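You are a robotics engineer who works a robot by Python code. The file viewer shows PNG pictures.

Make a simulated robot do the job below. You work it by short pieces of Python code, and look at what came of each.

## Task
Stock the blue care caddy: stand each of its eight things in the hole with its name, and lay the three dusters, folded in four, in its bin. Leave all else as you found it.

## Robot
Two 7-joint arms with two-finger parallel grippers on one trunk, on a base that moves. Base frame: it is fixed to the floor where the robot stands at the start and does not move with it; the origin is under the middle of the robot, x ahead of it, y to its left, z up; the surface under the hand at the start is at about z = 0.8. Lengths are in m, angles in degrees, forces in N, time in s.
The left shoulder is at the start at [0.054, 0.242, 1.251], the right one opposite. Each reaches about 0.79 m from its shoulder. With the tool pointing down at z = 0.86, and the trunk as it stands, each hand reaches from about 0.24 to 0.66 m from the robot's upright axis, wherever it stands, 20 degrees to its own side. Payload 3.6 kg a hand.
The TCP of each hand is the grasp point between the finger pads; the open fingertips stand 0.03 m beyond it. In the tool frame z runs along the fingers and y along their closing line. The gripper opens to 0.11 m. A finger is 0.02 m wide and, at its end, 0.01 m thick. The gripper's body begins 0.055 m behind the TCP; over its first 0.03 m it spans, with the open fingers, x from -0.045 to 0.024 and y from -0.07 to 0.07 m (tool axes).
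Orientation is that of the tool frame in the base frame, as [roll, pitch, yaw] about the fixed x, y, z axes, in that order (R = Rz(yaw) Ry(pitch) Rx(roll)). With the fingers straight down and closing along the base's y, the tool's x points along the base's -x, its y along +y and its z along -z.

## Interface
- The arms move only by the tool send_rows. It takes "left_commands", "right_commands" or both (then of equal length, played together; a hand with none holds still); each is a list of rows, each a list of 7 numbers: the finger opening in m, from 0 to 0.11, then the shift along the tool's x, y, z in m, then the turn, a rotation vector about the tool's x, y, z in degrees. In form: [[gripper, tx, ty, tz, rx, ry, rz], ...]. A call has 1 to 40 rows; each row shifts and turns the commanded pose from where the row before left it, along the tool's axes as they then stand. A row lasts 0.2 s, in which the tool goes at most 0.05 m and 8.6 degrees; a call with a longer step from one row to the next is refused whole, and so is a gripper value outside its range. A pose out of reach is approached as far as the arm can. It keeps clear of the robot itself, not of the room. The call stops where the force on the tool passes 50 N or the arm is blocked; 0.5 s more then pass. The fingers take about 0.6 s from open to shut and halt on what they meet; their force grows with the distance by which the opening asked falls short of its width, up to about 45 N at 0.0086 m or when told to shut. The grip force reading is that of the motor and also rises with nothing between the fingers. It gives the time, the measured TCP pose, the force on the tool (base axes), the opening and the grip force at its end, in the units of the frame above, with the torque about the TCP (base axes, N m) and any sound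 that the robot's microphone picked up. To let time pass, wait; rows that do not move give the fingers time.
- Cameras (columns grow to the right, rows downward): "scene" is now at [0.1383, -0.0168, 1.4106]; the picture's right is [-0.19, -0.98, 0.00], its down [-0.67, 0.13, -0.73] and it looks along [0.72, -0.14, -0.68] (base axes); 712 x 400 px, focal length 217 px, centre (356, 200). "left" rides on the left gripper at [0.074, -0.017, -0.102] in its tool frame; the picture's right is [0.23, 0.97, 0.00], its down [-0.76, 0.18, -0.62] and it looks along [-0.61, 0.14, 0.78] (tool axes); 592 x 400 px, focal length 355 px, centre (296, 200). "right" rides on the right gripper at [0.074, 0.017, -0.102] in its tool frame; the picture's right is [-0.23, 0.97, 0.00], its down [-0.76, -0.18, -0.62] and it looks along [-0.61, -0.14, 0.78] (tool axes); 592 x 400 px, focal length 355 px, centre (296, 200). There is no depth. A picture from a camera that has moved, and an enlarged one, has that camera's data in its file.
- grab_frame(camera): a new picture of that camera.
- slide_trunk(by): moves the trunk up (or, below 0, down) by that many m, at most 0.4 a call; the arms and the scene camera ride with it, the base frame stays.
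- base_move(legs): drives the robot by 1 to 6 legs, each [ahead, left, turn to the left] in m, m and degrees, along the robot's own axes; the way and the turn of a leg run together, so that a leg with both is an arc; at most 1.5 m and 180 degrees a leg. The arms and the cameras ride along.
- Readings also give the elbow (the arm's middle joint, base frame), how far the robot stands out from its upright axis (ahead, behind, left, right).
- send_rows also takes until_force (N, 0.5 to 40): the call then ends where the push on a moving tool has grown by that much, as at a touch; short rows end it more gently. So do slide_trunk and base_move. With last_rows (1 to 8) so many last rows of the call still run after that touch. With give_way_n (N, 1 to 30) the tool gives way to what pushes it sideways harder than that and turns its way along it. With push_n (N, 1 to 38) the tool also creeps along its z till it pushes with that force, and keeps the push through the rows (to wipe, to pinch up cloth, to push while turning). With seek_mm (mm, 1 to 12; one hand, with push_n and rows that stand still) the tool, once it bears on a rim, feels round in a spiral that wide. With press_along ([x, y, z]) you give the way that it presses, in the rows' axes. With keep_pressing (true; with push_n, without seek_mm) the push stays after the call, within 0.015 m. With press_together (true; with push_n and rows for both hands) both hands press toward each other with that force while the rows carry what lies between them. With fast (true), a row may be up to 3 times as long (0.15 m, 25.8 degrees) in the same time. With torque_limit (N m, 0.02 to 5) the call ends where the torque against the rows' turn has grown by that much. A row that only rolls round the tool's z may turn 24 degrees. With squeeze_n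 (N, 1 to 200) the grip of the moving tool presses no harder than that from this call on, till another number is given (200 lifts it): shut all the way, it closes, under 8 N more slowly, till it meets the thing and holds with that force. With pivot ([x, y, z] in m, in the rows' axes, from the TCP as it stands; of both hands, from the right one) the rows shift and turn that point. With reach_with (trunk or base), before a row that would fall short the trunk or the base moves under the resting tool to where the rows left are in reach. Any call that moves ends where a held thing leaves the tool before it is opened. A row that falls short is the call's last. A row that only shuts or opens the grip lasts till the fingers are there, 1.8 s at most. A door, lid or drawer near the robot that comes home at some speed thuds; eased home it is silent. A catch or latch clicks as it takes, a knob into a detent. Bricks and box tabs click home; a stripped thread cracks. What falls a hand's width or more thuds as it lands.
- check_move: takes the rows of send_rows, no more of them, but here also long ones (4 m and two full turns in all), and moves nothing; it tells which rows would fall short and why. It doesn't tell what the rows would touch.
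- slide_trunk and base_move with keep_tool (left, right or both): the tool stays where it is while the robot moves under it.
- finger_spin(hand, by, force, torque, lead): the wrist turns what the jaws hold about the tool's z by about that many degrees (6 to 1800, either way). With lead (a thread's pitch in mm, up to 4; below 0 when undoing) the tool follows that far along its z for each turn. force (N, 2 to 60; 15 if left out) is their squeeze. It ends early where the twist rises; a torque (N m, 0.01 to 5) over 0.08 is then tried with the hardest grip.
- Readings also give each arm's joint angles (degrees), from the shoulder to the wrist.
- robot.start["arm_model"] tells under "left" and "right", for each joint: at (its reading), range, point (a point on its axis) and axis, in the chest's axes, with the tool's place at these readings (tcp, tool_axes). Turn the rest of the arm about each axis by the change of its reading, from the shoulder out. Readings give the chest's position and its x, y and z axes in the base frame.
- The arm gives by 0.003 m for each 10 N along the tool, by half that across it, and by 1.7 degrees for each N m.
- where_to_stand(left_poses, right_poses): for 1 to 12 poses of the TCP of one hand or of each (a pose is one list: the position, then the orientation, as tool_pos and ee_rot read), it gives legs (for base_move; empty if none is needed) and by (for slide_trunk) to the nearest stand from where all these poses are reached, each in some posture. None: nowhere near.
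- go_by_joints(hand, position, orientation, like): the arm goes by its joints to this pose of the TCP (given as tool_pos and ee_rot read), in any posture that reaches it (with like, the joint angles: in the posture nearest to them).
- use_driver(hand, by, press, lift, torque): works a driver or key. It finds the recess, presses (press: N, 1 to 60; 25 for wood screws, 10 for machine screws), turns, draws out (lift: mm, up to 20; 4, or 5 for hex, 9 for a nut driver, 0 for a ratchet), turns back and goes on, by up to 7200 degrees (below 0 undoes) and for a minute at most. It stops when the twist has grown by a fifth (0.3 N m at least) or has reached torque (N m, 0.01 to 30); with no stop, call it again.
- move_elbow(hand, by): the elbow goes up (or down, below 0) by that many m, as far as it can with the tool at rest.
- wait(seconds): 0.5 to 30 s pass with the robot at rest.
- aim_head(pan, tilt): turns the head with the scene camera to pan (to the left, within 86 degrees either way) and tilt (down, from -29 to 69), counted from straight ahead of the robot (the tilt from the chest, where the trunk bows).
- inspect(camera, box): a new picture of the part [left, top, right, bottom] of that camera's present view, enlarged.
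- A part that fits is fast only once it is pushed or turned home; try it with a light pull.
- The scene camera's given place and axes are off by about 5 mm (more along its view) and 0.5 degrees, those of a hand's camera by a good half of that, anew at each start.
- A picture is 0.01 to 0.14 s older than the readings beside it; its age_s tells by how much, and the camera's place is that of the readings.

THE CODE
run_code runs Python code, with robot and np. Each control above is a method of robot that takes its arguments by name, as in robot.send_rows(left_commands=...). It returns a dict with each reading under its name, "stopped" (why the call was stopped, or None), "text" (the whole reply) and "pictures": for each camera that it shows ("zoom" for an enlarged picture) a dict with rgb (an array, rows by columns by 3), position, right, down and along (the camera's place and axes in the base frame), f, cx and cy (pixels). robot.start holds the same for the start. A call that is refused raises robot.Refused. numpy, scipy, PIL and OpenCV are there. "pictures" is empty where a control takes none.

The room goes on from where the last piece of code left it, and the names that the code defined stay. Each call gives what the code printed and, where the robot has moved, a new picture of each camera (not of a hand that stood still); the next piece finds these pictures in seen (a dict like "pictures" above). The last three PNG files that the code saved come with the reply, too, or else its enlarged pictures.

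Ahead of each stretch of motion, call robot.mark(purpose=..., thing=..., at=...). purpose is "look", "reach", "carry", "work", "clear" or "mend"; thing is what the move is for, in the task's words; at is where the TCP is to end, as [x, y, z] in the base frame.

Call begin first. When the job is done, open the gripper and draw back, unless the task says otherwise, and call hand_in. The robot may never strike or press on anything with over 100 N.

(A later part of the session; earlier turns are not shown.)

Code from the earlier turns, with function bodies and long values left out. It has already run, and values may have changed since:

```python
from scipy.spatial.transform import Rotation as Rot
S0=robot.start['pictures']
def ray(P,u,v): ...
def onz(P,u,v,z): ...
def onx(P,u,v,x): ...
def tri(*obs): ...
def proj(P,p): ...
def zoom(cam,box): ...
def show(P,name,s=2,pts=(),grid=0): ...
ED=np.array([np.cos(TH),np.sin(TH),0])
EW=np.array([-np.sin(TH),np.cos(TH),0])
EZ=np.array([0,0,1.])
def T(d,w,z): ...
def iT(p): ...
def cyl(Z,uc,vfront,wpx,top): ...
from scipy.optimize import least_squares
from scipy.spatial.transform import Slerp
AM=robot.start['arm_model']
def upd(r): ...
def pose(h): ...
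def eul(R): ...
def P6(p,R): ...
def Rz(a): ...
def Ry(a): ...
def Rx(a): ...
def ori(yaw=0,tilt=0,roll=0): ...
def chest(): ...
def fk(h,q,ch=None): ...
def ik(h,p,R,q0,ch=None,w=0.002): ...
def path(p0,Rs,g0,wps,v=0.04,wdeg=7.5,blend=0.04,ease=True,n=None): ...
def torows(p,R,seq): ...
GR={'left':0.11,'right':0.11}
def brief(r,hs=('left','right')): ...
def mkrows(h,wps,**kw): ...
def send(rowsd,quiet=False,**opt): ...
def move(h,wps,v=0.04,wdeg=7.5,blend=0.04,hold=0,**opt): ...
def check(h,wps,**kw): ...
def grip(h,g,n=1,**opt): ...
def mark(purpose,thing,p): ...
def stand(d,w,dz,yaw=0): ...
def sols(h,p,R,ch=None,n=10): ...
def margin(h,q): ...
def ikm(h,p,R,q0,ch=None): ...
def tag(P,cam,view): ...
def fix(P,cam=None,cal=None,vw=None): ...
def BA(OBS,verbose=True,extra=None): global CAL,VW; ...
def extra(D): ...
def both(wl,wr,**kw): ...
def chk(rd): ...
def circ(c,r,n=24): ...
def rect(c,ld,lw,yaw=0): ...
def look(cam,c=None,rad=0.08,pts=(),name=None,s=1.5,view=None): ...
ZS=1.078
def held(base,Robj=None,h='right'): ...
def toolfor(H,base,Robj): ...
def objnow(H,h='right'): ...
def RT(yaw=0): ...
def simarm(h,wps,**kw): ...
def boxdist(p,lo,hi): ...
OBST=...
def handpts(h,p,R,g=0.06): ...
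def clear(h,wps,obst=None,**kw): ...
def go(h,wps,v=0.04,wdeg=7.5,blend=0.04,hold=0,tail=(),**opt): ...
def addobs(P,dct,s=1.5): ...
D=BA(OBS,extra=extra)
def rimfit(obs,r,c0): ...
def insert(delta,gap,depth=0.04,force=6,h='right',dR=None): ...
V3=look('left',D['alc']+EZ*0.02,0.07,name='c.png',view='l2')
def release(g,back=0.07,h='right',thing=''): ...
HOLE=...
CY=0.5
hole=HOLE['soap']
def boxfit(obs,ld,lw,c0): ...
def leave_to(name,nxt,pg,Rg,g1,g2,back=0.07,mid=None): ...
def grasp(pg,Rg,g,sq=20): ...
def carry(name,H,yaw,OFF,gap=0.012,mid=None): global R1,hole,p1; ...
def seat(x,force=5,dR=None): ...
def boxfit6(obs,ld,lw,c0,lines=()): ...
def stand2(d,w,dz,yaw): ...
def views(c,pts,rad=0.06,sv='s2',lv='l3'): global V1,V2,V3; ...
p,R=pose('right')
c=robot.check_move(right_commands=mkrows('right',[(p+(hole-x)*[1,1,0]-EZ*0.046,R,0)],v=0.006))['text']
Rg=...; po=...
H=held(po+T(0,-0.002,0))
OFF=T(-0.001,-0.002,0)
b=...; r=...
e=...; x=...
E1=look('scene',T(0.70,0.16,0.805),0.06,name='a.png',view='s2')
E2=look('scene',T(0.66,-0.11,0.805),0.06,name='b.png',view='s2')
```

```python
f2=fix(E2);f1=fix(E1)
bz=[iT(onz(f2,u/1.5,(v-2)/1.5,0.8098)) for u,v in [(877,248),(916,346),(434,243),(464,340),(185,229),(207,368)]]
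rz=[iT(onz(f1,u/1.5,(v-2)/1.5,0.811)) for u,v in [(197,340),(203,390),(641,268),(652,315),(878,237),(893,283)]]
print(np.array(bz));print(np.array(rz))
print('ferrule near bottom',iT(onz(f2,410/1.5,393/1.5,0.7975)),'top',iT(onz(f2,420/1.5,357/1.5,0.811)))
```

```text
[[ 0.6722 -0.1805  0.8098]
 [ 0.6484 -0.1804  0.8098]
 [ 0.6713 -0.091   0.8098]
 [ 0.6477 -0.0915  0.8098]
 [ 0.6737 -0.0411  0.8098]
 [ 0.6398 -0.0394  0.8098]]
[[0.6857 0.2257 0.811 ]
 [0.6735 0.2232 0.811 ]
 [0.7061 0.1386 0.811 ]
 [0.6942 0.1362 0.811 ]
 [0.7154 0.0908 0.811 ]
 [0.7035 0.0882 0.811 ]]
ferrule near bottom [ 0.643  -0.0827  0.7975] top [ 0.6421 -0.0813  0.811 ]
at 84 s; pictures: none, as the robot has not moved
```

```python
OBST['tray']=(np.array([0.42,-0.17,0.79]),np.array([0.575,0.225,0.845]))
OBST['items']=(np.array([0.635,-0.39,0.79]),np.array([0.755,-0.24,0.92]))
OBST['front']=(np.array([0.573,-0.305,0.79]),np.array([0.602,-0.236,0.886]))
OBST['table']=(np.array([0.37,-0.41,0.5]),np.array([0.77,1.0,0.7975]))
_hp=handpts
def handpts(h,p,R,g=0.06):
    return _hp(h,p,R)+[(p+R@np.array([x,y,0.03]),0.0) for x in(-0.01,0.01) for y in(-0.025,0.025)]
Rb=ori(-89.5,45);pb=T(0.660,-0.1805+0.085,0.8285)
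p,R=pose('right');pre=pb-Rb[:,2]*0.05
wps=[(p-R[:,2]*0.055,R,0.028),(T(0.545,-0.2,0.96),ori(-35,30),0.05),(T(0.585,-0.06,0.915),ori(-80,45),0.05),(pre,Rb,0.05)]
GR['right']=0.028;clear('right',wps,v=0.046,wdeg=8.2);check('right',wps,v=0.046,wdeg=8.2)
for o in simarm('right',wps+[(pb,Rb,0.05)],v=0.046,wdeg=8.2):print(o[0].round(),iT(o[3]),round(o[1],3))
clear('right',wps+[(pb,Rb,0.05)],v=0.046,wdeg=8.2);check('right',wps+[(pb,Rb,0.05)],v=0.046,wdeg=8.2);GR['right']=0
```

```text
14 rows {'shelf': (-0.008, 'row', 13, 'pt', 20), 'tshelf': (0.187, 'row', 11, 'pt', 14), 'wall': (0.045, 'row', 13, 'pt', 4), 'tray': (0.028, 'row', 11, 'pt', 18), 'items': (0.035, 'row', 0, 'pt', 17), 'front': (0.0, 'row', 0, 'pt', 17), 'table': (0.038, 'row', 13, 'pt', 18)} ikerr 0.0863 minmargin 0 end q [ -66.  147.   40.  100. -123.   90.  -42.]
every row is in reach
[  47.   98.  -70.  117. -135.   51. -139.] [ 0.5769 -0.2939  0.8945] 0.0
[  17.  107.  -44.  124. -135.   46. -124.] [ 0.5635 -0.284   0.9245] 0.0
[   5.  110.  -32.  130. -144.   53. -106.] [ 0.5579 -0.2605  0.9353] 0.0
[  -8.  114.  -18.  135. -150.   61.  -90.] [ 0.5527 -0.2362  0.9452] 0.0
[ -20.  121.   -6.  138. -152.   67.  -75.] [ 0.5481 -0.2119  0.9544] 0.0
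[ -32.  127.    6.  139. -151.   76.  -64.] [ 0.549  -0.1878  0.9554] 0.0
[ -43.  132.   18.  136. -149.   85.  -57.] [ 0.5553 -0.1639  0.9484] 0.0
[ -52.  138.   28.  131. -146.   94.  -53.] [ 0.5621 -0.14    0.9407] 0.0
[ -60.  143.   36.  124. -143.  102.  -51.] [ 0.569  -0.1161  0.933 ] 0.0
[ -66.  147.   42.  117. -141.  109.  -50.] [ 0.5758 -0.0922  0.9254] 0.002
[ -66.  147.   44.  114. -136.  108.  -46.] [ 0.5851 -0.0703  0.9162] 0.03
[ -66.  147.   43.  108. -131.  102.  -44.] [ 0.6098 -0.0604  0.8981] 0.053
[ -66.  147.   40.  102. -125.   93.  -43.] [ 0.646  -0.0607  0.8726] 0.077
[ -66.  147.   35.   99. -122.   84.  -40.] [ 0.6599 -0.0811  0.8429] 0.087
[ -66.  147.   32.   99. -121.   80.  -38.] [ 0.66   -0.0955  0.8285] 0.089
15 rows {'shelf': (-0.006, 'row', 13, 'pt', 20), 'tshelf': (0.187, 'row', 11, 'pt', 14), 'wall': (0.045, 'row', 13, 'pt', 4), 'tray': (0.015, 'row', 14, 'pt', 6), 'items': (0.035, 'row', 0, 'pt', 17), 'front': (0.0, 'row', 0, 'pt', 17), 'table': (0.003, 'row', 14, 'pt', 18)} ikerr 0.0894 minmargin 0 end q [ -66.  147.   32.   99. -121.   80.  -38.]
every row is in reach
at 84 s; pictures: scene
```

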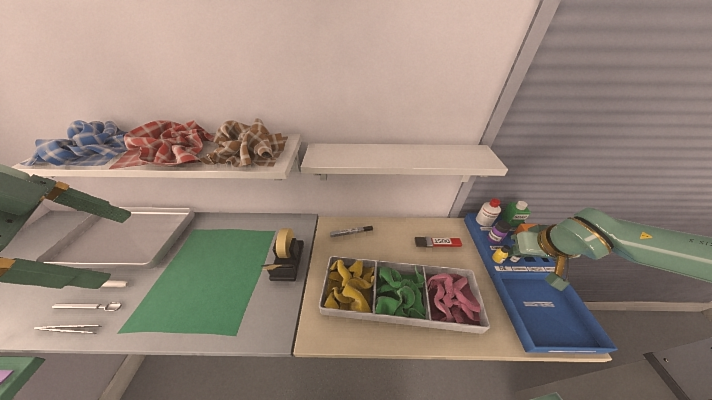

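```python
def ikm(h,p,R,q0,ch=None):
    lo,hi=np.array(AM[h]['range']).T;mid=(lo+hi)/2;half=(hi-lo)/2
    def f(q):
        a,B,_=fk(h,q,ch)
        return np.r_[(a-p)*30,Rot.from_matrix(B@R.T).as_rotvec()*6,np.radians(q-q0)*0.02,((q-mid)/half)**7*0.015,np.radians(q[0]-110)*0.008]
    r=least_squares(f,np.clip(q0,lo+.01,hi-.01),bounds=(lo,hi),x_scale=30,max_nfev=60)
    return r.x,np.linalg.norm(r.fun[:3])/30+np.linalg.norm(r.fun[3:6])/60
Rb=ori(-89.5,55);pb=T(0.660,-0.1805+0.088,0.8255)
w1=[(p-R[:,2]*0.055,R,0.028),(T(0.545,-0.2,0.955),ori(-35,32),0.05),(T(0.60,-0.08,0.885),Rb,0.05)]
w2=[(T(0.66,-0.085,0.85),Rb,0.05),(pb,Rb,0.05)]
GR['right']=0.028
for o in simarm('right',w1+w2,v=0.046,wdeg=8.2):print(o[0].round(),iT(o[3]),round(o[1],3),iT(o[2][3]).round(2),iT(o[2][5]).round(2))
clear('right',w1+w2,v=0.046,wdeg=8.2);check('right',w1+w2,v=0.046,wdeg=8.2);GR['right']=0
```

```text
[ 101.   98. -120.  117. -138.   59. -147.] [ 0.5772 -0.294   0.8937] 0.0 [ 0.27 -0.41  1.19] [ 0.5  -0.29  1.07]
[ 100.  102. -113.  124. -140.   66. -146.] [ 0.564  -0.2852  0.9231] 0.0 [ 0.25 -0.41  1.19] [ 0.49 -0.28  1.1 ]
[  99.  100. -112.  130. -150.   74. -132.] [ 0.5585 -0.263   0.9327] 0.0 [ 0.26 -0.41  1.19] [ 0.48 -0.24  1.1 ]
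[  97.   96. -111.  135. -159.   83. -120.] [ 0.5535 -0.24    0.9408] 0.0 [ 0.28 -0.41  1.19] [ 0.47 -0.2   1.11]
[  -6.   93.   -9.  138. -164.   92. -106.] [ 0.5487 -0.2169  0.9489] 0.0 [ 0.32 -0.4   1.21] [ 0.47 -0.17  1.11]
[ -34.  115.   11.  139. -160.   86.  -77.] [ 0.5484 -0.1965  0.9505] 0.0 [ 0.39 -0.35  1.28] [ 0.47 -0.13  1.11]
[ -43.  129.   16.  136. -155.   87.  -60.] [ 0.5543 -0.1798  0.9432] 0.0 [ 0.44 -0.3   1.31] [ 0.48 -0.1   1.1 ]
[ -50.  138.   21.  132. -150.   91.  -52.] [ 0.5616 -0.1639  0.9339] 0.0 [ 0.47 -0.25  1.3 ] [ 0.49 -0.07  1.08]
[ -57.  143.   28.  126. -147.   98.  -49.] [ 0.5688 -0.148   0.9247] 0.0 [ 0.5  -0.22  1.29] [ 0.51 -0.04  1.07]
[ -64.  146.   34.  119. -145.  105.  -49.] [ 0.5761 -0.1321  0.9154] 0.0 [ 0.51 -0.2   1.26] [ 0.53 -0.01  1.05]
[ -66.  147.   37.  114. -141.  108.  -48.] [ 0.5834 -0.1162  0.9061] 0.018 [ 0.51 -0.2   1.25] [0.55 0.   1.05]
[ -66.  147.   39.  112. -137.  107.  -46.] [ 0.5907 -0.1002  0.8968] 0.043 [ 0.51 -0.2   1.26] [0.56 0.01 1.05]
[ -66.  147.   39.  108. -133.  106.  -43.] [ 0.6006 -0.086   0.8864] 0.068 [ 0.51 -0.2   1.26] [0.58 0.01 1.06]
[ -66.  147.   38.  104. -130.  101.  -42.] [ 0.6275 -0.0823  0.869 ] 0.088 [ 0.51 -0.2   1.26] [ 0.59 -0.    1.06]
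[ -66.  147.   35.  101. -128.   92.  -42.] [ 0.6592 -0.0869  0.8439] 0.107 [ 0.51 -0.2   1.25] [ 0.61 -0.02  1.05]
[ -66.  147.   33.  101. -127.   87.  -39.] [ 0.66   -0.0925  0.8255] 0.116 [ 0.51 -0.2   1.25] [ 0.61 -0.03  1.04]
16 rows {'shelf': (0.001, 'row', 14, 'pt', 20), 'tshelf': (0.204, 'row', 12, 'pt', 14), 'wall': (0.045, 'row', 15, 'pt', 4), 'tray': (0.015, 'row', 15, 'pt', 6), 'items': (0.035, 'row', 0, 'pt', 17), 'front': (0.0, 'row', 0, 'pt', 17), 'table': (0.002, 'row', 15, 'pt', 15)} ikerr 0.1156 minmargin 0 end q [ -66.  147.   33.  101. -127.   87.  -39.]
right hand would fall short: row 11, 12, 13, 14, 15, 16 (row 11: joint 1, 2 at its end (1 is at the shoulder); short by 0.013 m and 5.0 degrees; another posture of the arm reaches the last pose; with reach_with the robot looks for a place from which the rows are in reach)
at 84 s; pictures: scene
```

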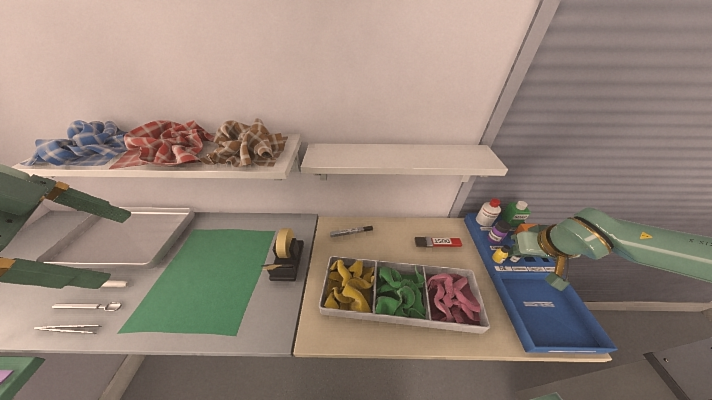

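```python
GR['right']=0.028
for mids in ([(T(0.575,-0.17,0.935),ori(-12,22),0.04),(T(0.585,-0.09,0.91),ori(-50,32),0.05)],[(T(0.575,-0.13,0.935),ori(-5,22),0.04),(T(0.59,-0.07,0.905),ori(-50,32),0.05)]):
    w1=[(p-R[:,2]*0.055,R,0.028)]+mids+[(T(0.61,-0.08,0.875),Rb,0.05)]
    for o in simarm('right',w1+w2,v=0.046,wdeg=8.2):print(o[0].round(),iT(o[3]),round(o[1],3),iT(o[2][3]).round(2),iT(o[2][5]).round(2))
    clear('right',w1+w2,v=0.046,wdeg=8.2);check('right',w1+w2,v=0.046,wdeg=8.2)
GR['right']=0
```

```text
[ 101.   99. -119.  117. -138.   59. -147.] [ 0.5767 -0.2939  0.8949] 0.0 [ 0.27 -0.41  1.19] [ 0.5  -0.29  1.07]
[ 100.  100. -114.  124. -140.   67. -147.] [ 0.5667 -0.2756  0.9229] 0.0 [ 0.26 -0.41  1.19] [ 0.49 -0.27  1.1 ]
[ 100.   94. -113.  128. -145.   74. -136.] [ 0.57   -0.2311  0.9286] 0.0 [ 0.29 -0.41  1.19] [ 0.5  -0.22  1.1 ]
[ 100.   86. -112.  130. -148.   80. -126.] [ 0.5736 -0.1879  0.9326] 0.0 [ 0.33 -0.39  1.19] [ 0.5  -0.17  1.11]
[ 100.   79. -113.  131. -154.   87. -115.] [ 0.5764 -0.1593  0.9314] 0.0 [ 0.37 -0.38  1.19] [ 0.5  -0.14  1.11]
[ 101.   72. -117.  131. -158.   93. -103.] [ 0.5785 -0.1423  0.9263] 0.0 [ 0.4  -0.36  1.2 ] [ 0.51 -0.11  1.1 ]
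[ 104.   64. -122.  129. -160.   98.  -90.] [ 0.5806 -0.1256  0.9211] 0.0 [ 0.43 -0.33  1.2 ] [ 0.51 -0.08  1.09]
[ 106.   56. -126.  127. -159.  101.  -79.] [ 0.5826 -0.1088  0.9159] 0.0 [ 0.46 -0.3   1.21] [ 0.51 -0.05  1.08]
[ 107.   48. -128.  123. -156.  103.  -68.] [ 0.5851 -0.0945  0.9105] 0.0 [ 0.49 -0.27  1.22] [ 0.52 -0.02  1.07]
[ 107.   41. -130.  119. -153.  107.  -62.] [ 0.5889 -0.0884  0.9045] 0.0 [ 0.5  -0.23  1.22] [0.53 0.   1.06]
[ 106.   36. -132.  113. -150.  110.  -58.] [ 0.5934 -0.0866  0.8982] 0.0 [ 0.51 -0.21  1.22] [0.54 0.02 1.04]
[ 104.   31. -132.  107. -147.  114.  -55.] [ 0.598  -0.0848  0.8919] 0.0 [ 0.52 -0.18  1.21] [0.56 0.04 1.03]
[ 102.   27. -133.  100. -145.  118.  -54.] [ 0.6025 -0.083   0.8856] 0.0 [ 0.53 -0.16  1.2 ] [0.58 0.06 1.01]
[  99.   23. -133.   92. -143.  123.  -54.] [ 0.607  -0.0812  0.8792] 0.0 [ 0.53 -0.14  1.19] [0.6  0.07 1.  ]
[  96.   19. -133.   81. -142.  124.  -57.] [ 0.6246 -0.0815  0.8678] 0.0 [ 0.53 -0.12  1.17] [0.62 0.07 0.98]
[  91.   17. -132.   68. -142.  120.  -62.] [ 0.6589 -0.0867  0.8447] 0.0 [ 0.53 -0.1   1.15] [0.66 0.07 0.95]
[  88.   16. -132.   64. -143.  118.  -62.] [ 0.66   -0.0925  0.8255] 0.0 [ 0.52 -0.1   1.13] [0.66 0.06 0.93]
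17 rows {'shelf': (0.016, 'row', 15, 'pt', 24), 'tshelf': (0.182, 'row', 13, 'pt', 20), 'wall': (0.045, 'row', 16, 'pt', 4), 'tray': (0.012, 'row', 13, 'pt', 18), 'items': (0.035, 'row', 0, 'pt', 17), 'front': (0.0, 'row', 0, 'pt', 17), 'table': (0.002, 'row', 16, 'pt', 15)} ikerr 0.0 minmargin 4 end q [  88.   16. -132.   64. -143.  118.  -62.]
every row is in reach
[ 101.   99. -119.  117. -138.   59. -147.] [ 0.5769 -0.2939  0.8945] 0.0 [ 0.27 -0.41  1.19] [ 0.5  -0.29  1.07]
[ 100.  101. -114.  123. -139.   66. -148.] [ 0.5664 -0.2765  0.9221] 0.0 [ 0.26 -0.41  1.19] [ 0.49 -0.27  1.1 ]
[  99.   95. -113.  128. -144.   71. -140.] [ 0.5686 -0.2329  0.9269] 0.0 [ 0.29 -0.41  1.19] [ 0.49 -0.23  1.1 ]
[  99.   88. -112.  130. -147.   76. -132.] [ 0.5714 -0.1879  0.9304] 0.0 [ 0.32 -0.4   1.19] [ 0.5  -0.18  1.11]
[ 100.   80. -112.  132. -149.   81. -125.] [ 0.5742 -0.1464  0.9331] 0.0 [ 0.36 -0.38  1.19] [ 0.5  -0.14  1.11]
[ 100.   73. -114.  132. -154.   86. -115.] [ 0.5769 -0.1228  0.9312] 0.0 [ 0.39 -0.36  1.19] [ 0.5  -0.11  1.11]
[ 102.   68. -117.  131. -157.   91. -104.] [ 0.5795 -0.112   0.926 ] 0.0 [ 0.42 -0.34  1.2 ] [ 0.5  -0.08  1.1 ]
[ 104.   61. -122.  129. -159.   95.  -93.] [ 0.5821 -0.1015  0.9208] 0.0 [ 0.44 -0.32  1.2 ] [ 0.51 -0.06  1.09]
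[ 106.   54. -125.  127. -158.   98.  -82.] [ 0.5847 -0.091   0.9155] 0.0 [ 0.47 -0.29  1.21] [ 0.51 -0.04  1.08]
[ 107.   48. -128.  124. -156.  100.  -73.] [ 0.5874 -0.0805  0.9102] 0.0 [ 0.49 -0.26  1.22] [ 0.52 -0.02  1.07]
[ 107.   43. -129.  120. -153.  102.  -65.] [ 0.5902 -0.0727  0.905 ] 0.0 [ 0.5  -0.24  1.22] [0.53 0.   1.07]
[ 106.   37. -130.  116. -151.  106.  -60.] [ 0.5935 -0.0718  0.8997] 0.0 [ 0.51 -0.21  1.22] [0.54 0.02 1.05]
[ 105.   33. -132.  110. -148.  110.  -57.] [ 0.5971 -0.0735  0.8944] 0.0 [ 0.52 -0.19  1.22] [0.55 0.04 1.04]
[ 103.   29. -132.  104. -146.  114.  -55.] [ 0.6006 -0.0753  0.889 ] 0.0 [ 0.53 -0.17  1.21] [0.56 0.05 1.03]
[ 101.   25. -133.   98. -144.  118.  -54.] [ 0.6042 -0.0771  0.8837] 0.0 [ 0.53 -0.15  1.2 ] [0.58 0.06 1.01]
[  99.   22. -133.   91. -143.  123.  -54.] [ 0.6077 -0.0789  0.8784] 0.0 [ 0.53 -0.13  1.19] [0.6  0.07 0.99]
[  96.   19. -133.   81. -142.  124.  -57.] [ 0.6254 -0.0815  0.8674] 0.0 [ 0.53 -0.12  1.17] [0.62 0.07 0.98]
[  91.   17. -132.   68. -142.  120.  -62.] [ 0.659  -0.0868  0.8444] 0.0 [ 0.53 -0.1   1.15] [0.66 0.07 0.95]
[  88.   16. -132.   64. -143.  118.  -62.] [ 0.66   -0.0925  0.8255] 0.0 [ 0.52 -0.1   1.13] [0.66 0.06 0.93]
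19 rows {'shelf': (0.017, 'row', 17, 'pt', 24), 'tshelf': (0.18, 'row', 15, 'pt', 20), 'wall': (0.045, 'row', 18, 'pt', 4), 'tray': (0.012, 'row', 15, 'pt', 18), 'items': (0.035, 'row', 0, 'pt', 17), 'front': (0.0, 'row', 0, 'pt', 17), 'table': (0.002, 'row', 18, 'pt', 15)} ikerr 0.0 minmargin 5 end q [  88.   16. -132.   64. -143.  118.  -62.]
every row is in reach
at 84 s; pictures: scene
```

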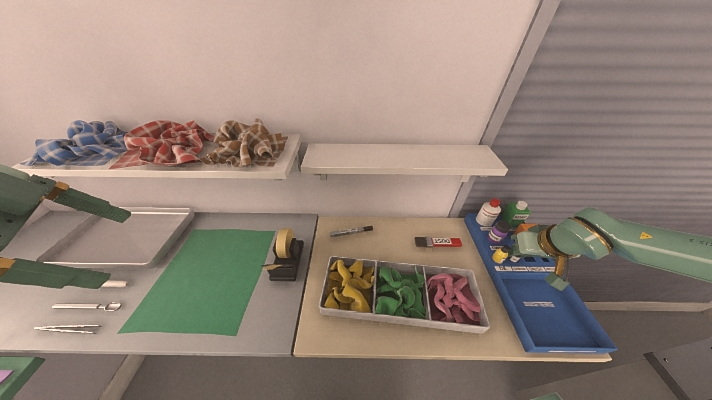

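```python
w1=[(p-R[:,2]*0.072,R,0.028),(T(0.575,-0.17,0.94),ori(-12,22),0.04),(T(0.585,-0.09,0.915),ori(-50,32),0.05),(T(0.625,-0.08,0.88),Rb,0.05)]
GR['right']=0.028;clear('right',w1+w2,v=0.046,wdeg=8.2)
c=robot.check_move(right_commands=mkrows('right',w1+w2,v=0.046,wdeg=8.2))['text'];print(c)
if 'every row' in c:
    mark('clear','grease',w1[0][0]);grip('right',0.027,quiet=True);mark('reach','dust brush',pb)
    r=go('right',w1,v=0.046,wdeg=8.2)
    pts=rect(T(0.660,-0.1357,0.8098),0.024,0.0895,0.5)
    B1=look('right',None,pts=pts,name='a.png')
```

```text
18 rows {'shelf': (0.011, 'row', 15, 'pt', 24), 'tshelf': (0.18, 'row', 14, 'pt', 20), 'wall': (0.045, 'row', 17, 'pt', 4), 'tray': (0.015, 'row', 17, 'pt', 6), 'items': (0.035, 'row', 0, 'pt', 17), 'front': (0.0, 'row', 0, 'pt', 17), 'table': (0.002, 'row', 17, 'pt', 15)} ikerr 0.0 minmargin 4 end q [  88.   16. -132.   64. -143.  118.  -62.]
every row is in reach
t 88.0 stopped None
right T [ 0.6255 -0.0802  0.8803] rot [-179.7, 54.7, 83.4] F [-0.1, -0.1, -0.1] w 0.0488 gf 0.0 q [94.8, 22.2, -127.5, 82.7, -150.2, 131.8, -62.3] el [ 0.5302 -0.1324  1.1692]
["right joints allow a turn about the tool's z of: [240.0, -120.0]"]
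at 88 s; pictures: scene, right, a.png
```

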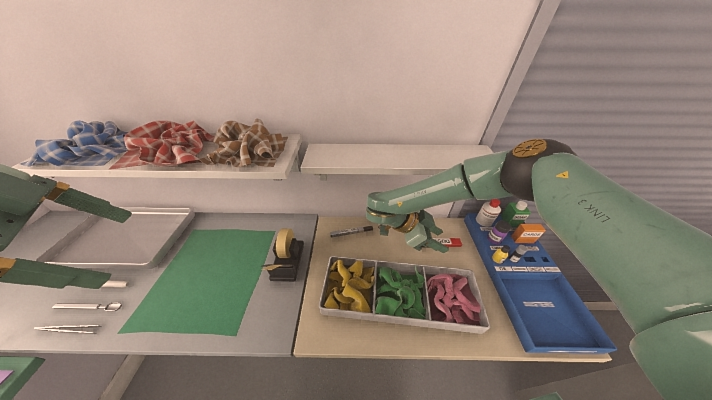

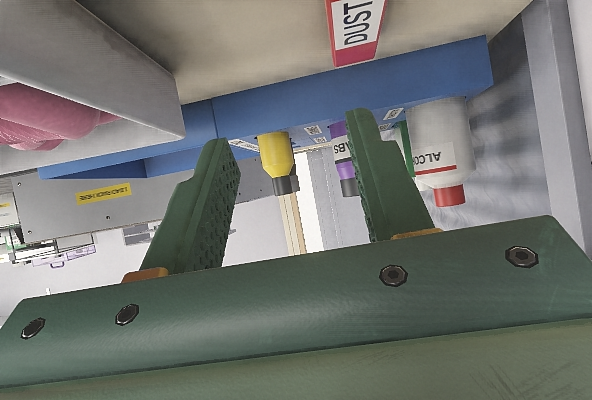

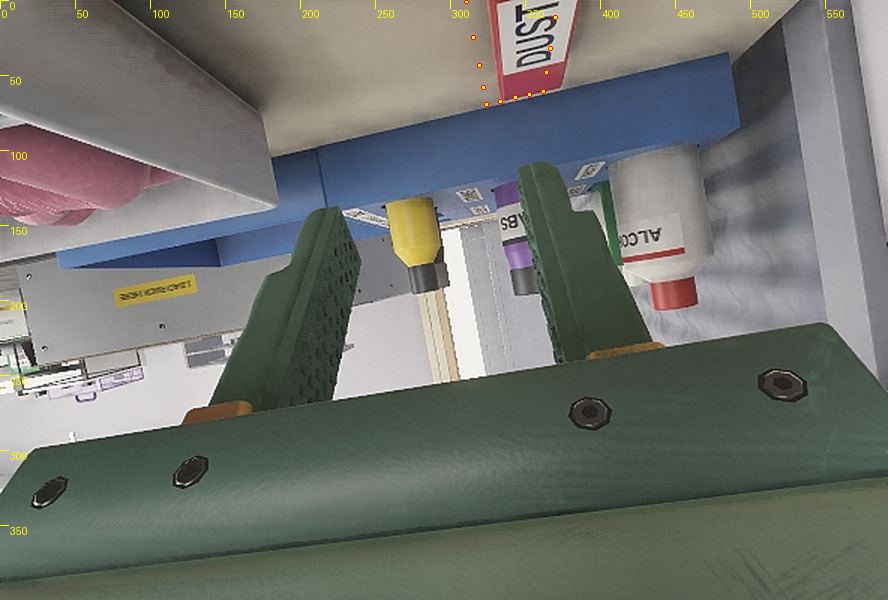

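```python
p,R=pose('right');cp=p+R@np.array([0.074,0.017,-0.102])
print(iT(cp))
axs=[cp+R[:,0]*t for t in(0,0.01,0.02,0.03)]+[cp-R[:,2]*t for t in(0.01,0.02,0.03,0.04)]+[p]
F1=look('scene',p-R[:,2]*0.1,0.13,pts=axs,name='a.png',view='s2');F2=look('left',p-R[:,2]*0.1,0.15,pts=axs,name='b.png',view='l3')
```

```text
[0.6422 0.0459 0.8788]
at 88 s; pictures: a.png, b.png
```

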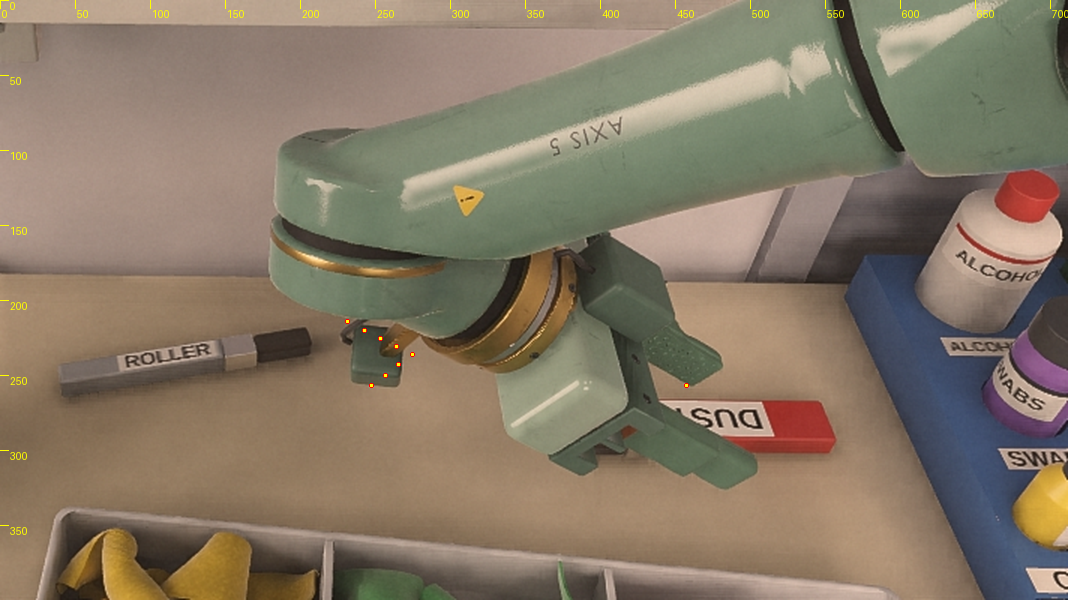

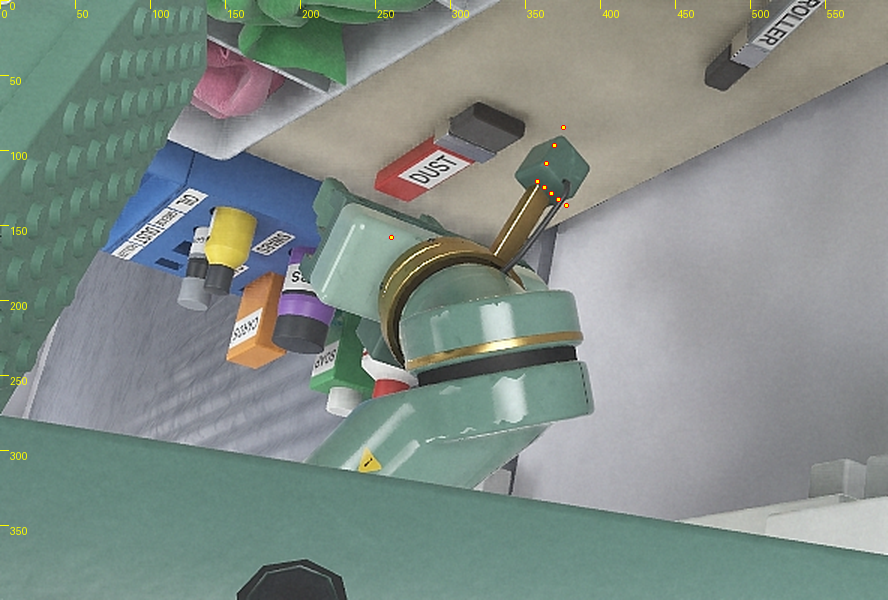

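```python
def pnp(P,pts,s=1.5,rot=0.004):
    F=fix(P)
    def f(x):
        Q=dict(F);Q['position']=F['position']+x[:3];M=Rot.from_rotvec(x[3:]).as_matrix()
        for k in('right','down','along'):Q[k]=M@F[k]
        return np.r_[np.concatenate([proj(Q,X)-np.array(uv)/s for X,uv in pts]),x[:3]/0.01,x[3:]/rot]
    o=least_squares(f,np.zeros(6),x_scale=0.001,loss='soft_l1');print('true-told',iT(o.x[:3]),np.degrees(o.x[3:]).round(2),o.fun.round(1));return o.x
e=pnp(B1,[(T(0.7587,-0.2263,0.7975),(730,53)),(T(0.7587,-0.2263,0.833),(738,130)),(T(0.6484,-0.1804,0.8098),(503,100)),(T(0.6722,-0.1805,0.8098),(563,89)),(D['dlab3'],(503,76)),(D['dlab2'],(568,62)),(T(0.5868,-0.2501,0.885),(429,291)),(T(0.7267,-0.2687,0.919),(675,308))])
```

```text
true-told [-0.0071  0.0032  0.0003] [ 0.03  0.15 -0.08] [-0.5  0.4  1.8 -1.8  1.2  1.2 -1.3  0.1  2.2  0.  -0.6 -0.5 -3.5  1.
 -0.2 -1.1 -0.7  0.4  0.   0.1  0.6 -0.4]
at 88 s; pictures: none, as the robot has not moved
```

```python
Rb=ori(-89.5,52);pb=T(0.665,-0.0965,0.8262)
r=go('right',[(T(0.665,-0.088,0.853),Rb,0.05),(pb,Rb,0.048)],v=0.022,blend=0.015)
print(r['right_wrist_force'])
F1=look('scene',T(0.66,-0.11,0.81),0.07,name='a.png',view='s2');F2=look('right',None,name='b.png');F3=look('left',T(0.66,-0.11,0.81),0.08,name='c.png',view='l3')
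```

```text
t 89.4 stopped None
right T [ 0.6652 -0.0965  0.8268] rot [-179.7, 52.1, 83.8] F [-0.2, 0.2, 0.0] w 0.0488 gf 0.1 q [86.1, 20.5, -124.6, 65.9, -149.7, 120.3, -65.2] el [ 0.5229 -0.1241  1.125 ]
["right joints allow a turn about the tool's z of: [240.0, -110.0]"]
[-0.2, 0.2, 0.0]
at 89 s; pictures: scene, right, a.png, b.png, c.png
```

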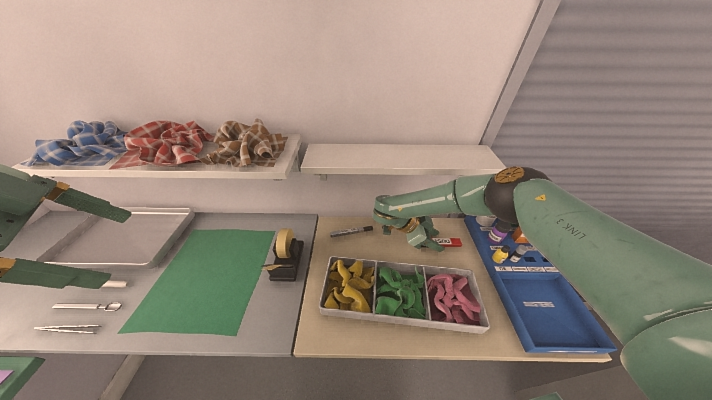

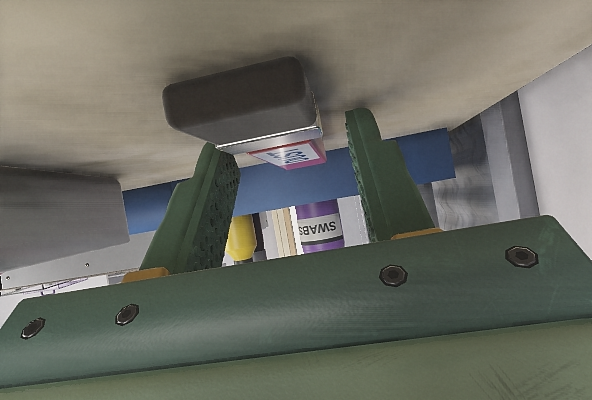

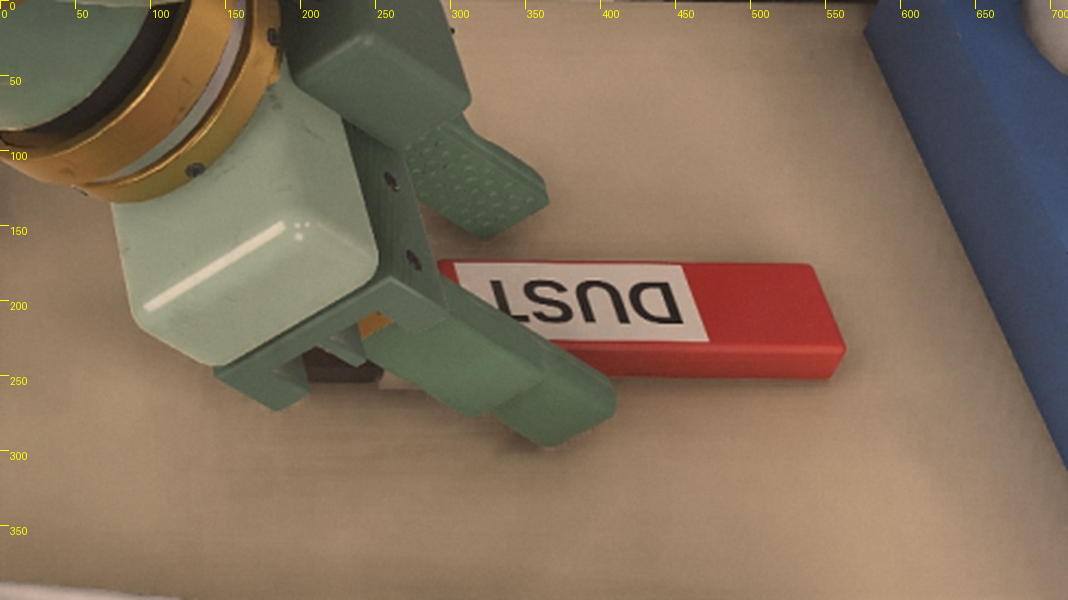

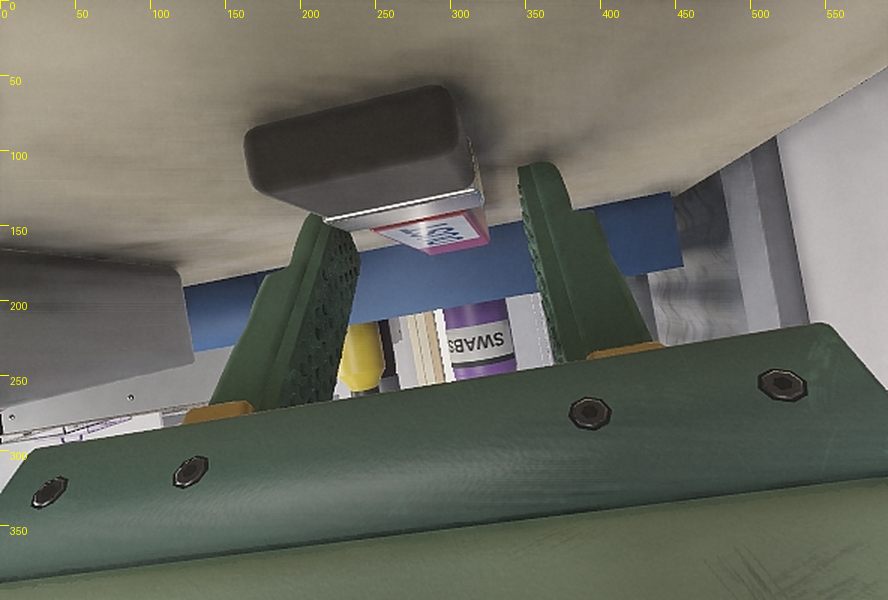

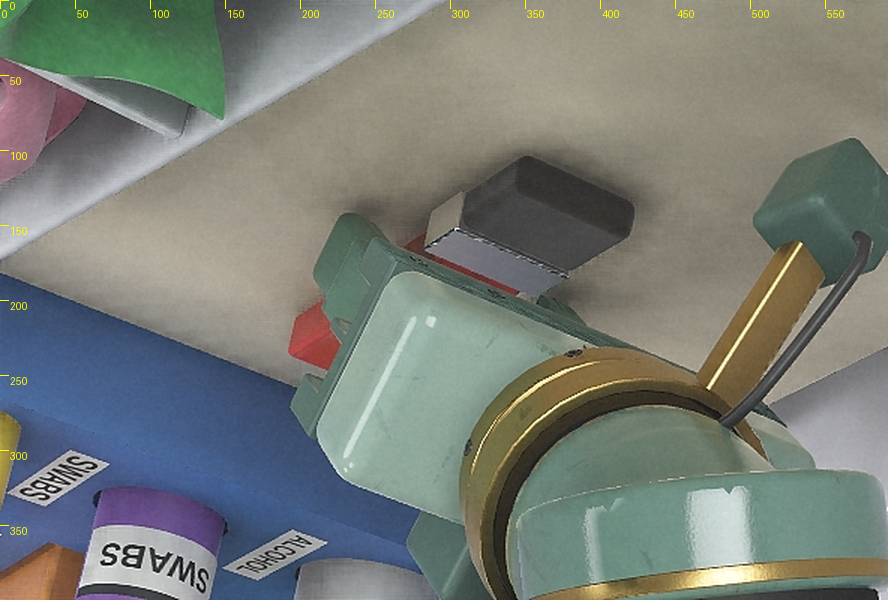

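```python
x,e=tri((fix(F1),551/1.5,445/1.5),(fix(F3),345/1.5,213/1.5));print(iT(x),e)
p,R=pose('right')
Mb=np.array([EZ,-ED*np.cos(np.radians(.5))-EW*np.sin(np.radians(.5)),EW*np.cos(np.radians(.5))-ED*np.sin(np.radians(.5))]).T
print(np.linalg.det(Mb))
```

```text
[ 0.6272 -0.1099  0.7984] [0.0001, 0.0001]
-0.9999999999999999
at 89 s; pictures: none, as the robot has not moved
```

```python
r=grip('right',0.0,squeeze_n=35)
print('shutter foot',iT(onz(fix(S0['scene']),520,277,0)),iT(onz(fix(S0['scene']),520,269,0.08)))
Mb=Rz(0.5)@np.array([EZ,ED,EW]).T
H=held(T(0.665,-0.1805-0.002,0.8042),Mb);print(H['t'])
p0,Rg=pose('right');hole=HOLE['dust']
for yw in(CY,CY+180):
    p1,R1=toolfor(H,hole+EZ*0.012,RT(yw));print('yaw',yw,iT(p1),eul(R1))
    Rm=Slerp([0,1],Rot.from_matrix([Rg,R1]))
    wps=[(p0+EZ*0.04-ED*0.005,Rg,0),(T(0.595,-0.10,0.92),Rm(0.15).as_matrix(),0),(T(0.585,-0.2,0.99),Rm(0.6).as_matrix(),0),(p1+EZ*0.07,R1,0),(p1,R1,0)]
    for o in simarm('right',wps,v=0.046,wdeg=8.2):print(o[0].round(),iT(o[3]),round(o[1],3),iT(o[2][3]).round(2),iT(o[2][5]).round(2),'foot',iT(o[3]+o[4]@H['t']).round(3))
    clear('right',wps,v=0.046,wdeg=8.2);check('right',wps,v=0.046,wdeg=8.2)
```

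```text
t 90.8 stopped None
right T [ 0.6648 -0.096   0.8271] rot [179.8, 52.1, 83.5] F [-0.4, 0.5, 1.4] w 0.0248 gf 31.2 q [86.2, 20.5, -124.7, 66.2, -149.8, 120.3, -64.8] el [ 0.5229 -0.1241  1.125 ]
["right joints allow a turn about the tool's z of: [240.0, -110.0]"]
shutter foot [ 0.7786 -1.1853  0.    ] [ 0.7965 -1.1534  0.08  ]
[-0.03506348 -0.00079691  0.08231785]
yaw 0.5 [ 0.6106 -0.3349  0.9315] [179.8, -37.900000000000006, 173.5]
[  91.   21. -128.   71. -146.  121.  -63.] [ 0.6617 -0.096   0.8508] 0.0 [ 0.53 -0.13  1.15] [0.66 0.05 0.97] foot [ 0.662 -0.182  0.828]
[  98.   26. -129.   84. -144.  121.  -63.] [ 0.6423 -0.0971  0.8813] 0.0 [ 0.53 -0.15  1.18] [0.64 0.05 1.01] foot [ 0.646 -0.182  0.854]
[ 103.   32. -128.   96. -142.  120.  -64.] [ 0.6148 -0.099   0.904 ] 0.0 [ 0.52 -0.18  1.21] [0.61 0.03 1.04] foot [ 0.622 -0.181  0.87 ]
[ 106.   37. -128.  104. -140.  119.  -68.] [ 0.5973 -0.1057  0.9217] 0.0 [ 0.51 -0.21  1.22] [0.59 0.02 1.07] foot [ 0.608 -0.184  0.881]
[ 109.   43. -126.  108. -139.  116.  -76.] [ 0.5931 -0.1187  0.9331] 0.0 [ 0.5  -0.24  1.23] [ 0.59 -0.01  1.09] foot [ 0.606 -0.193  0.885]
[ 111.   49. -125.  110. -137.  114.  -85.] [ 0.5917 -0.1331  0.9432] 0.0 [ 0.48 -0.27  1.24] [ 0.6  -0.03  1.11] foot [ 0.606 -0.202  0.889]
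[ 112.   54. -124.  110. -135.  113.  -95.] [ 0.5903 -0.1475  0.9532] 0.0 [ 0.47 -0.29  1.24] [ 0.6  -0.06  1.12] foot [ 0.606 -0.211  0.892]
[ 113.   59. -122.  110. -132.  113. -106.] [ 0.5888 -0.1618  0.9633] 0.0 [ 0.45 -0.31  1.24] [ 0.61 -0.09  1.14] foot [ 0.604 -0.219  0.896]
[ 114.   63. -121.  109. -129.  114. -117.] [ 0.5874 -0.1762  0.9733] 0.0 [ 0.44 -0.33  1.23] [ 0.61 -0.11  1.15] foot [ 0.601 -0.227  0.901]
[ 115.   66. -119.  107. -127.  116. -129.] [ 0.586  -0.1907  0.9833] 0.0 [ 0.42 -0.34  1.23] [ 0.62 -0.14  1.16] foot [ 0.598 -0.235  0.906]
[ 116.   68. -119.  103. -124.  118. -142.] [ 0.5869 -0.2082  0.9899] 0.0 [ 0.41 -0.35  1.23] [ 0.63 -0.17  1.17] foot [ 0.596 -0.246  0.909]
[ 117.   69. -120.   97. -122.  120. -156.] [ 0.5906 -0.2293  0.9925] 0.0 [ 0.41 -0.35  1.23] [ 0.65 -0.2   1.17] foot [ 0.595 -0.26   0.908]
[ 119.   69. -124.   91. -119.  121. -169.] [ 0.5947 -0.2511  0.9943] 0.0 [ 0.41 -0.35  1.24] [ 0.66 -0.23  1.17] foot [ 0.595 -0.275  0.908]
[ 133.   64. -147.   88. -104.  110. -172.] [ 0.5988 -0.2729  0.9962] 0.017 [ 0.41 -0.34  1.27] [ 0.67 -0.25  1.17] foot [ 0.594 -0.29   0.908]
[ 134.   66. -147.   89. -105.  109. -172.] [ 0.603  -0.2947  0.9981] 0.048 [ 0.41 -0.34  1.27] [ 0.66 -0.26  1.16] foot [ 0.592 -0.306  0.91 ]
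[ 134.   67. -147.   89. -107.  108. -172.] [ 0.6071 -0.3165  0.9999] 0.08 [ 0.4  -0.35  1.26] [ 0.66 -0.26  1.16] foot [ 0.59  -0.322  0.912]
[ 131.   68. -147.   89. -107.  106. -172.] [ 0.61   -0.332   0.9887] 0.102 [ 0.4  -0.35  1.26] [ 0.65 -0.27  1.14] foot [ 0.587 -0.333  0.902]
[ 126.   66. -147.   87. -105.  100. -172.] [ 0.6106 -0.3349  0.9511] 0.095 [ 0.41 -0.35  1.25] [ 0.65 -0.27  1.11] foot [ 0.588 -0.336  0.865]
[ 123.   66. -147.   86. -104.   96. -172.] [ 0.6106 -0.3349  0.9315] 0.091 [ 0.42 -0.34  1.24] [ 0.65 -0.27  1.09] foot [ 0.588 -0.336  0.845]
19 rows {'shelf': (-0.003, 'row', 11, 'pt', 12), 'tshelf': (0.199, 'row', 1, 'pt', 20), 'wall': (0.044, 'row', 0, 'pt', 4), 'tray': (0.026, 'row', 0, 'pt', 6), 'items': (0.027, 'row', 18, 'pt', 2), 'front': (0.016, 'row', 18, 'pt', 17), 'table': (0.027, 'row', 0, 'pt', 18)} ikerr 0.1022 minmargin 0 end q [ 123.   66. -147.   86. -104.   96. -172.]
right hand would fall short: row 14, 15, 16, 17, 19 (row 14: joint 3, 7 at its end (1 is at the shoulder); short by 0.012 m and 4.0 degrees; another posture of the arm reaches the last pose; with reach_with the robot looks for a place from which the rows are in reach)
yaw 180.5 [ 0.5648 -0.3363  0.9315] [179.8, -37.900000000000006, -6.500000000000015]
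[  91.   21. -128.   71. -146.  121.  -63.] [ 0.6617 -0.096   0.8508] 0.0 [ 0.53 -0.13  1.15] [0.66 0.05 0.97] foot [ 0.662 -0.182  0.828]
[  97.   26. -128.   83. -144.  122.  -56.] [ 0.6423 -0.0971  0.8813] 0.0 [ 0.53 -0.15  1.18] [0.64 0.05 1.01] foot [ 0.64  -0.182  0.854]
[ 101.   32. -127.   95. -143.  123.  -46.] [ 0.6148 -0.099   0.904 ] 0.0 [ 0.52 -0.18  1.2 ] [0.62 0.03 1.04] foot [ 0.608 -0.181  0.87 ]
[ 105.   38. -125.  104. -143.  122.  -37.] [ 0.5973 -0.1057  0.9217] 0.0 [ 0.51 -0.22  1.22] [0.6  0.02 1.07] foot [ 0.587 -0.184  0.88 ]
[ 107.   44. -124.  108. -142.  119.  -31.] [ 0.5931 -0.1187  0.9331] 0.0 [ 0.5  -0.25  1.22] [ 0.59 -0.01  1.09] foot [ 0.58  -0.193  0.885]
[ 109.   50. -122.  112. -143.  116.  -26.] [ 0.5917 -0.1331  0.9432] 0.0 [ 0.48 -0.27  1.23] [ 0.58 -0.03  1.11] foot [ 0.577 -0.202  0.888]
[ 110.   57. -121.  116. -143.  114.  -22.] [ 0.5903 -0.1475  0.9532] 0.0 [ 0.46 -0.3   1.23] [ 0.58 -0.06  1.12] foot [ 0.575 -0.211  0.892]
[ 112.   63. -120.  119. -143.  111.  -18.] [ 0.5888 -0.1618  0.9633] 0.0 [ 0.43 -0.33  1.23] [ 0.57 -0.09  1.14] foot [ 0.574 -0.219  0.896]
[ 113.   70. -118.  122. -144.  109.  -14.] [ 0.5874 -0.1762  0.9733] 0.0 [ 0.41 -0.35  1.22] [ 0.56 -0.11  1.15] foot [ 0.574 -0.227  0.901]
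[ 114.   76. -116.  124. -144.  106.  -11.] [ 0.5859 -0.1907  0.9833] 0.0 [ 0.38 -0.37  1.22] [ 0.55 -0.14  1.16] foot [ 0.574 -0.234  0.906]
[ 114.   83. -114.  126. -144.  102.   -8.] [ 0.5837 -0.2083  0.9899] 0.0 [ 0.35 -0.39  1.21] [ 0.54 -0.17  1.17] foot [ 0.575 -0.245  0.909]
[ 113.   90. -111.  127. -143.   97.   -5.] [ 0.5806 -0.2296  0.9925] 0.0 [ 0.31 -0.4   1.2 ] [ 0.52 -0.2   1.17] foot [ 0.576 -0.259  0.908]
[ 112.   97. -110.  128. -142.   90.   -2.] [ 0.5773 -0.2516  0.9943] 0.0 [ 0.28 -0.41  1.19] [ 0.51 -0.23  1.17] foot [ 0.577 -0.274  0.908]
[ 112.  103. -109.  128. -140.   83.    0.] [ 0.5741 -0.2737  0.9962] 0.0 [ 0.25 -0.41  1.18] [ 0.49 -0.26  1.17] foot [ 0.579 -0.29   0.908]
[ 112.  109. -109.  127. -137.   76.    3.] [ 0.5708 -0.2957  0.9981] 0.0 [ 0.22 -0.41  1.17] [ 0.48 -0.29  1.16] foot [ 0.582 -0.305  0.91 ]
[ 113.  114. -109.  126. -134.   69.    5.] [ 0.5675 -0.3177  0.9999] 0.0 [ 0.19 -0.41  1.16] [ 0.46 -0.32  1.16] foot [ 0.585 -0.322  0.912]
[ 114.  118. -113.  124. -133.   61.    9.] [ 0.5652 -0.3334  0.9887] 0.0 [ 0.17 -0.41  1.16] [ 0.45 -0.33  1.14] foot [ 0.588 -0.333  0.902]
[ 113.  117. -119.  122. -135.   53.   14.] [ 0.5648 -0.3363  0.9511] 0.0 [ 0.17 -0.41  1.16] [ 0.45 -0.34  1.1 ] foot [ 0.588 -0.336  0.865]
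[ 111.  116. -122.  120. -137.   48.   18.] [ 0.5648 -0.3363  0.9315] 0.0 [ 0.18 -0.41  1.16] [ 0.45 -0.34  1.08] foot [ 0.588 -0.336  0.845]
19 rows {'shelf': (-0.004, 'row', 7, 'pt', 15), 'tshelf': (0.199, 'row', 1, 'pt', 20), 'wall': (0.044, 'row', 0, 'pt', 4), 'tray': (0.026, 'row', 0, 'pt', 6), 'items': (0.044, 'row', 18, 'pt', 19), 'front': (0.017, 'row', 18, 'pt', 16), 'table': (0.027, 'row', 0, 'pt', 18)} ikerr 0.0 minmargin 16 end q [ 111.  116. -122.  120. -137.   48.   18.]
every row is in reach
at 91 s; pictures: scene, right
```

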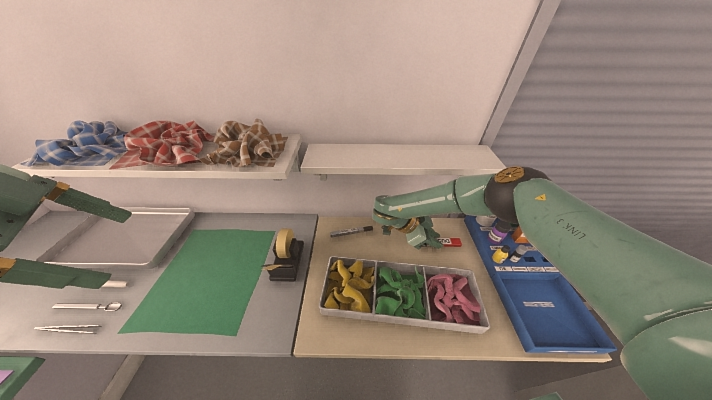

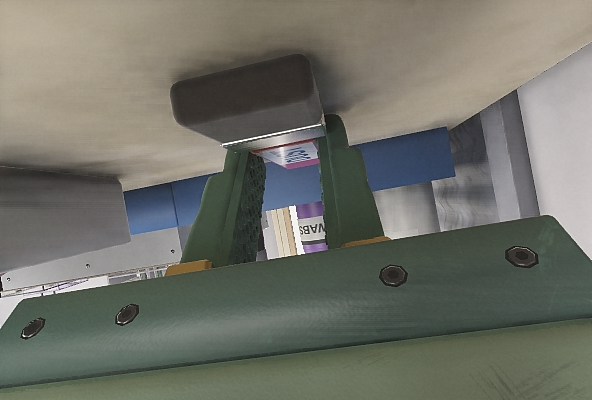

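```python
OFF=T(0,-0.003,0)
p1,R1=toolfor(H,hole+EZ*0.014+OFF,RT(CY+180));Rm=Slerp([0,1],Rot.from_matrix([Rg,R1]))
wps=[(p0+EZ*0.04-ED*0.005,Rg,0),(T(0.58,-0.10,0.92),Rm(0.1).as_matrix(),0),(T(0.555,-0.2,0.99),Rm(0.52).as_matrix(),0),(p1+EZ*0.07,R1,0),(p1,R1,0)]
for o in simarm('right',wps,v=0.046,wdeg=8.2):print(o[0].round(),iT(o[3]),round(o[1],3),'foot',iT(o[3]+o[4]@H['t']).round(3))
clear('right',wps,v=0.046,wdeg=8.2);check('right',wps,v=0.046,wdeg=8.2)
```

```text
[  91.   21. -128.   72. -146.  121.  -63.] [ 0.6615 -0.096   0.8516] 0.0 foot [ 0.662 -0.182  0.829]
[  98.   26. -129.   85. -144.  123.  -56.] [ 0.6351 -0.0972  0.8835] 0.0 foot [ 0.633 -0.183  0.857]
[ 103.   32. -128.   99. -144.  125.  -46.] [ 0.5992 -0.0998  0.9077] 0.0 foot [ 0.594 -0.184  0.876]
[ 106.   38. -127.  107. -143.  124.  -38.] [ 0.5791 -0.109   0.9255] 0.0 foot [ 0.57  -0.19   0.888]
[ 108.   45. -126.  113. -143.  122.  -32.] [ 0.5739 -0.1245  0.9371] 0.0 foot [ 0.562 -0.201  0.892]
[ 110.   52. -125.  117. -144.  120.  -27.] [ 0.5699 -0.1404  0.9483] 0.0 foot [ 0.556 -0.212  0.896]
[ 113.   59. -123.  121. -145.  117.  -23.] [ 0.5659 -0.1564  0.9595] 0.0 foot [ 0.551 -0.222  0.901]
[ 115.   66. -122.  125. -146.  116.  -20.] [ 0.5619 -0.1723  0.9706] 0.0 foot [ 0.547 -0.232  0.906]
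[ 116.   74. -120.  128. -146.  114.  -18.] [ 0.558  -0.1883  0.9817] 0.0 foot [ 0.544 -0.241  0.911]
[ 116.   82. -117.  130. -147.  111.  -16.] [ 0.5559 -0.2055  0.9895] 0.0 foot [ 0.544 -0.251  0.914]
[ 115.   89. -114.  131. -147.  106.  -13.] [ 0.5567 -0.2246  0.9924] 0.0 foot [ 0.547 -0.263  0.912]
[ 114.   95. -112.  131. -145.  100.  -10.] [ 0.5581 -0.244   0.9943] 0.0 foot [ 0.552 -0.275  0.911]
[ 113.  101. -110.  130. -143.   93.   -7.] [ 0.5595 -0.2635  0.9961] 0.0 foot [ 0.558 -0.288  0.91 ]
[ 113.  106. -109.  129. -140.   86.   -4.] [ 0.5608 -0.2829  0.998 ] 0.0 foot [ 0.565 -0.3    0.91 ]
[ 114.  111. -109.  128. -137.   78.   -1.] [ 0.5622 -0.3024  0.9999] 0.0 foot [ 0.572 -0.313  0.912]
[ 115.  116. -110.  126. -134.   72.    2.] [ 0.5636 -0.3218  1.0018] 0.0 foot [ 0.58  -0.326  0.914]
[ 116.  119. -113.  124. -133.   63.    7.] [ 0.5646 -0.3364  0.992 ] 0.0 foot [ 0.588 -0.336  0.906]
[ 115.  118. -120.  122. -135.   55.   11.] [ 0.5648 -0.3393  0.9538] 0.0 foot [ 0.588 -0.339  0.867]
[ 113.  116. -123.  120. -137.   49.   16.] [ 0.5648 -0.3393  0.9335] 0.0 foot [ 0.588 -0.339  0.847]
19 rows {'shelf': (0.004, 'row', 1, 'pt', 24), 'tshelf': (0.197, 'row', 1, 'pt', 20), 'wall': (0.044, 'row', 0, 'pt', 4), 'tray': (0.027, 'row', 0, 'pt', 6), 'items': (0.044, 'row', 18, 'pt', 19), 'front': (0.02, 'row', 18, 'pt', 16), 'table': (0.028, 'row', 0, 'pt', 18)} ikerr 0.0 minmargin 13 end q [ 113.  116. -123.  120. -137.   49.   16.]
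every row is in reach
at 91 s; pictures: scene
```

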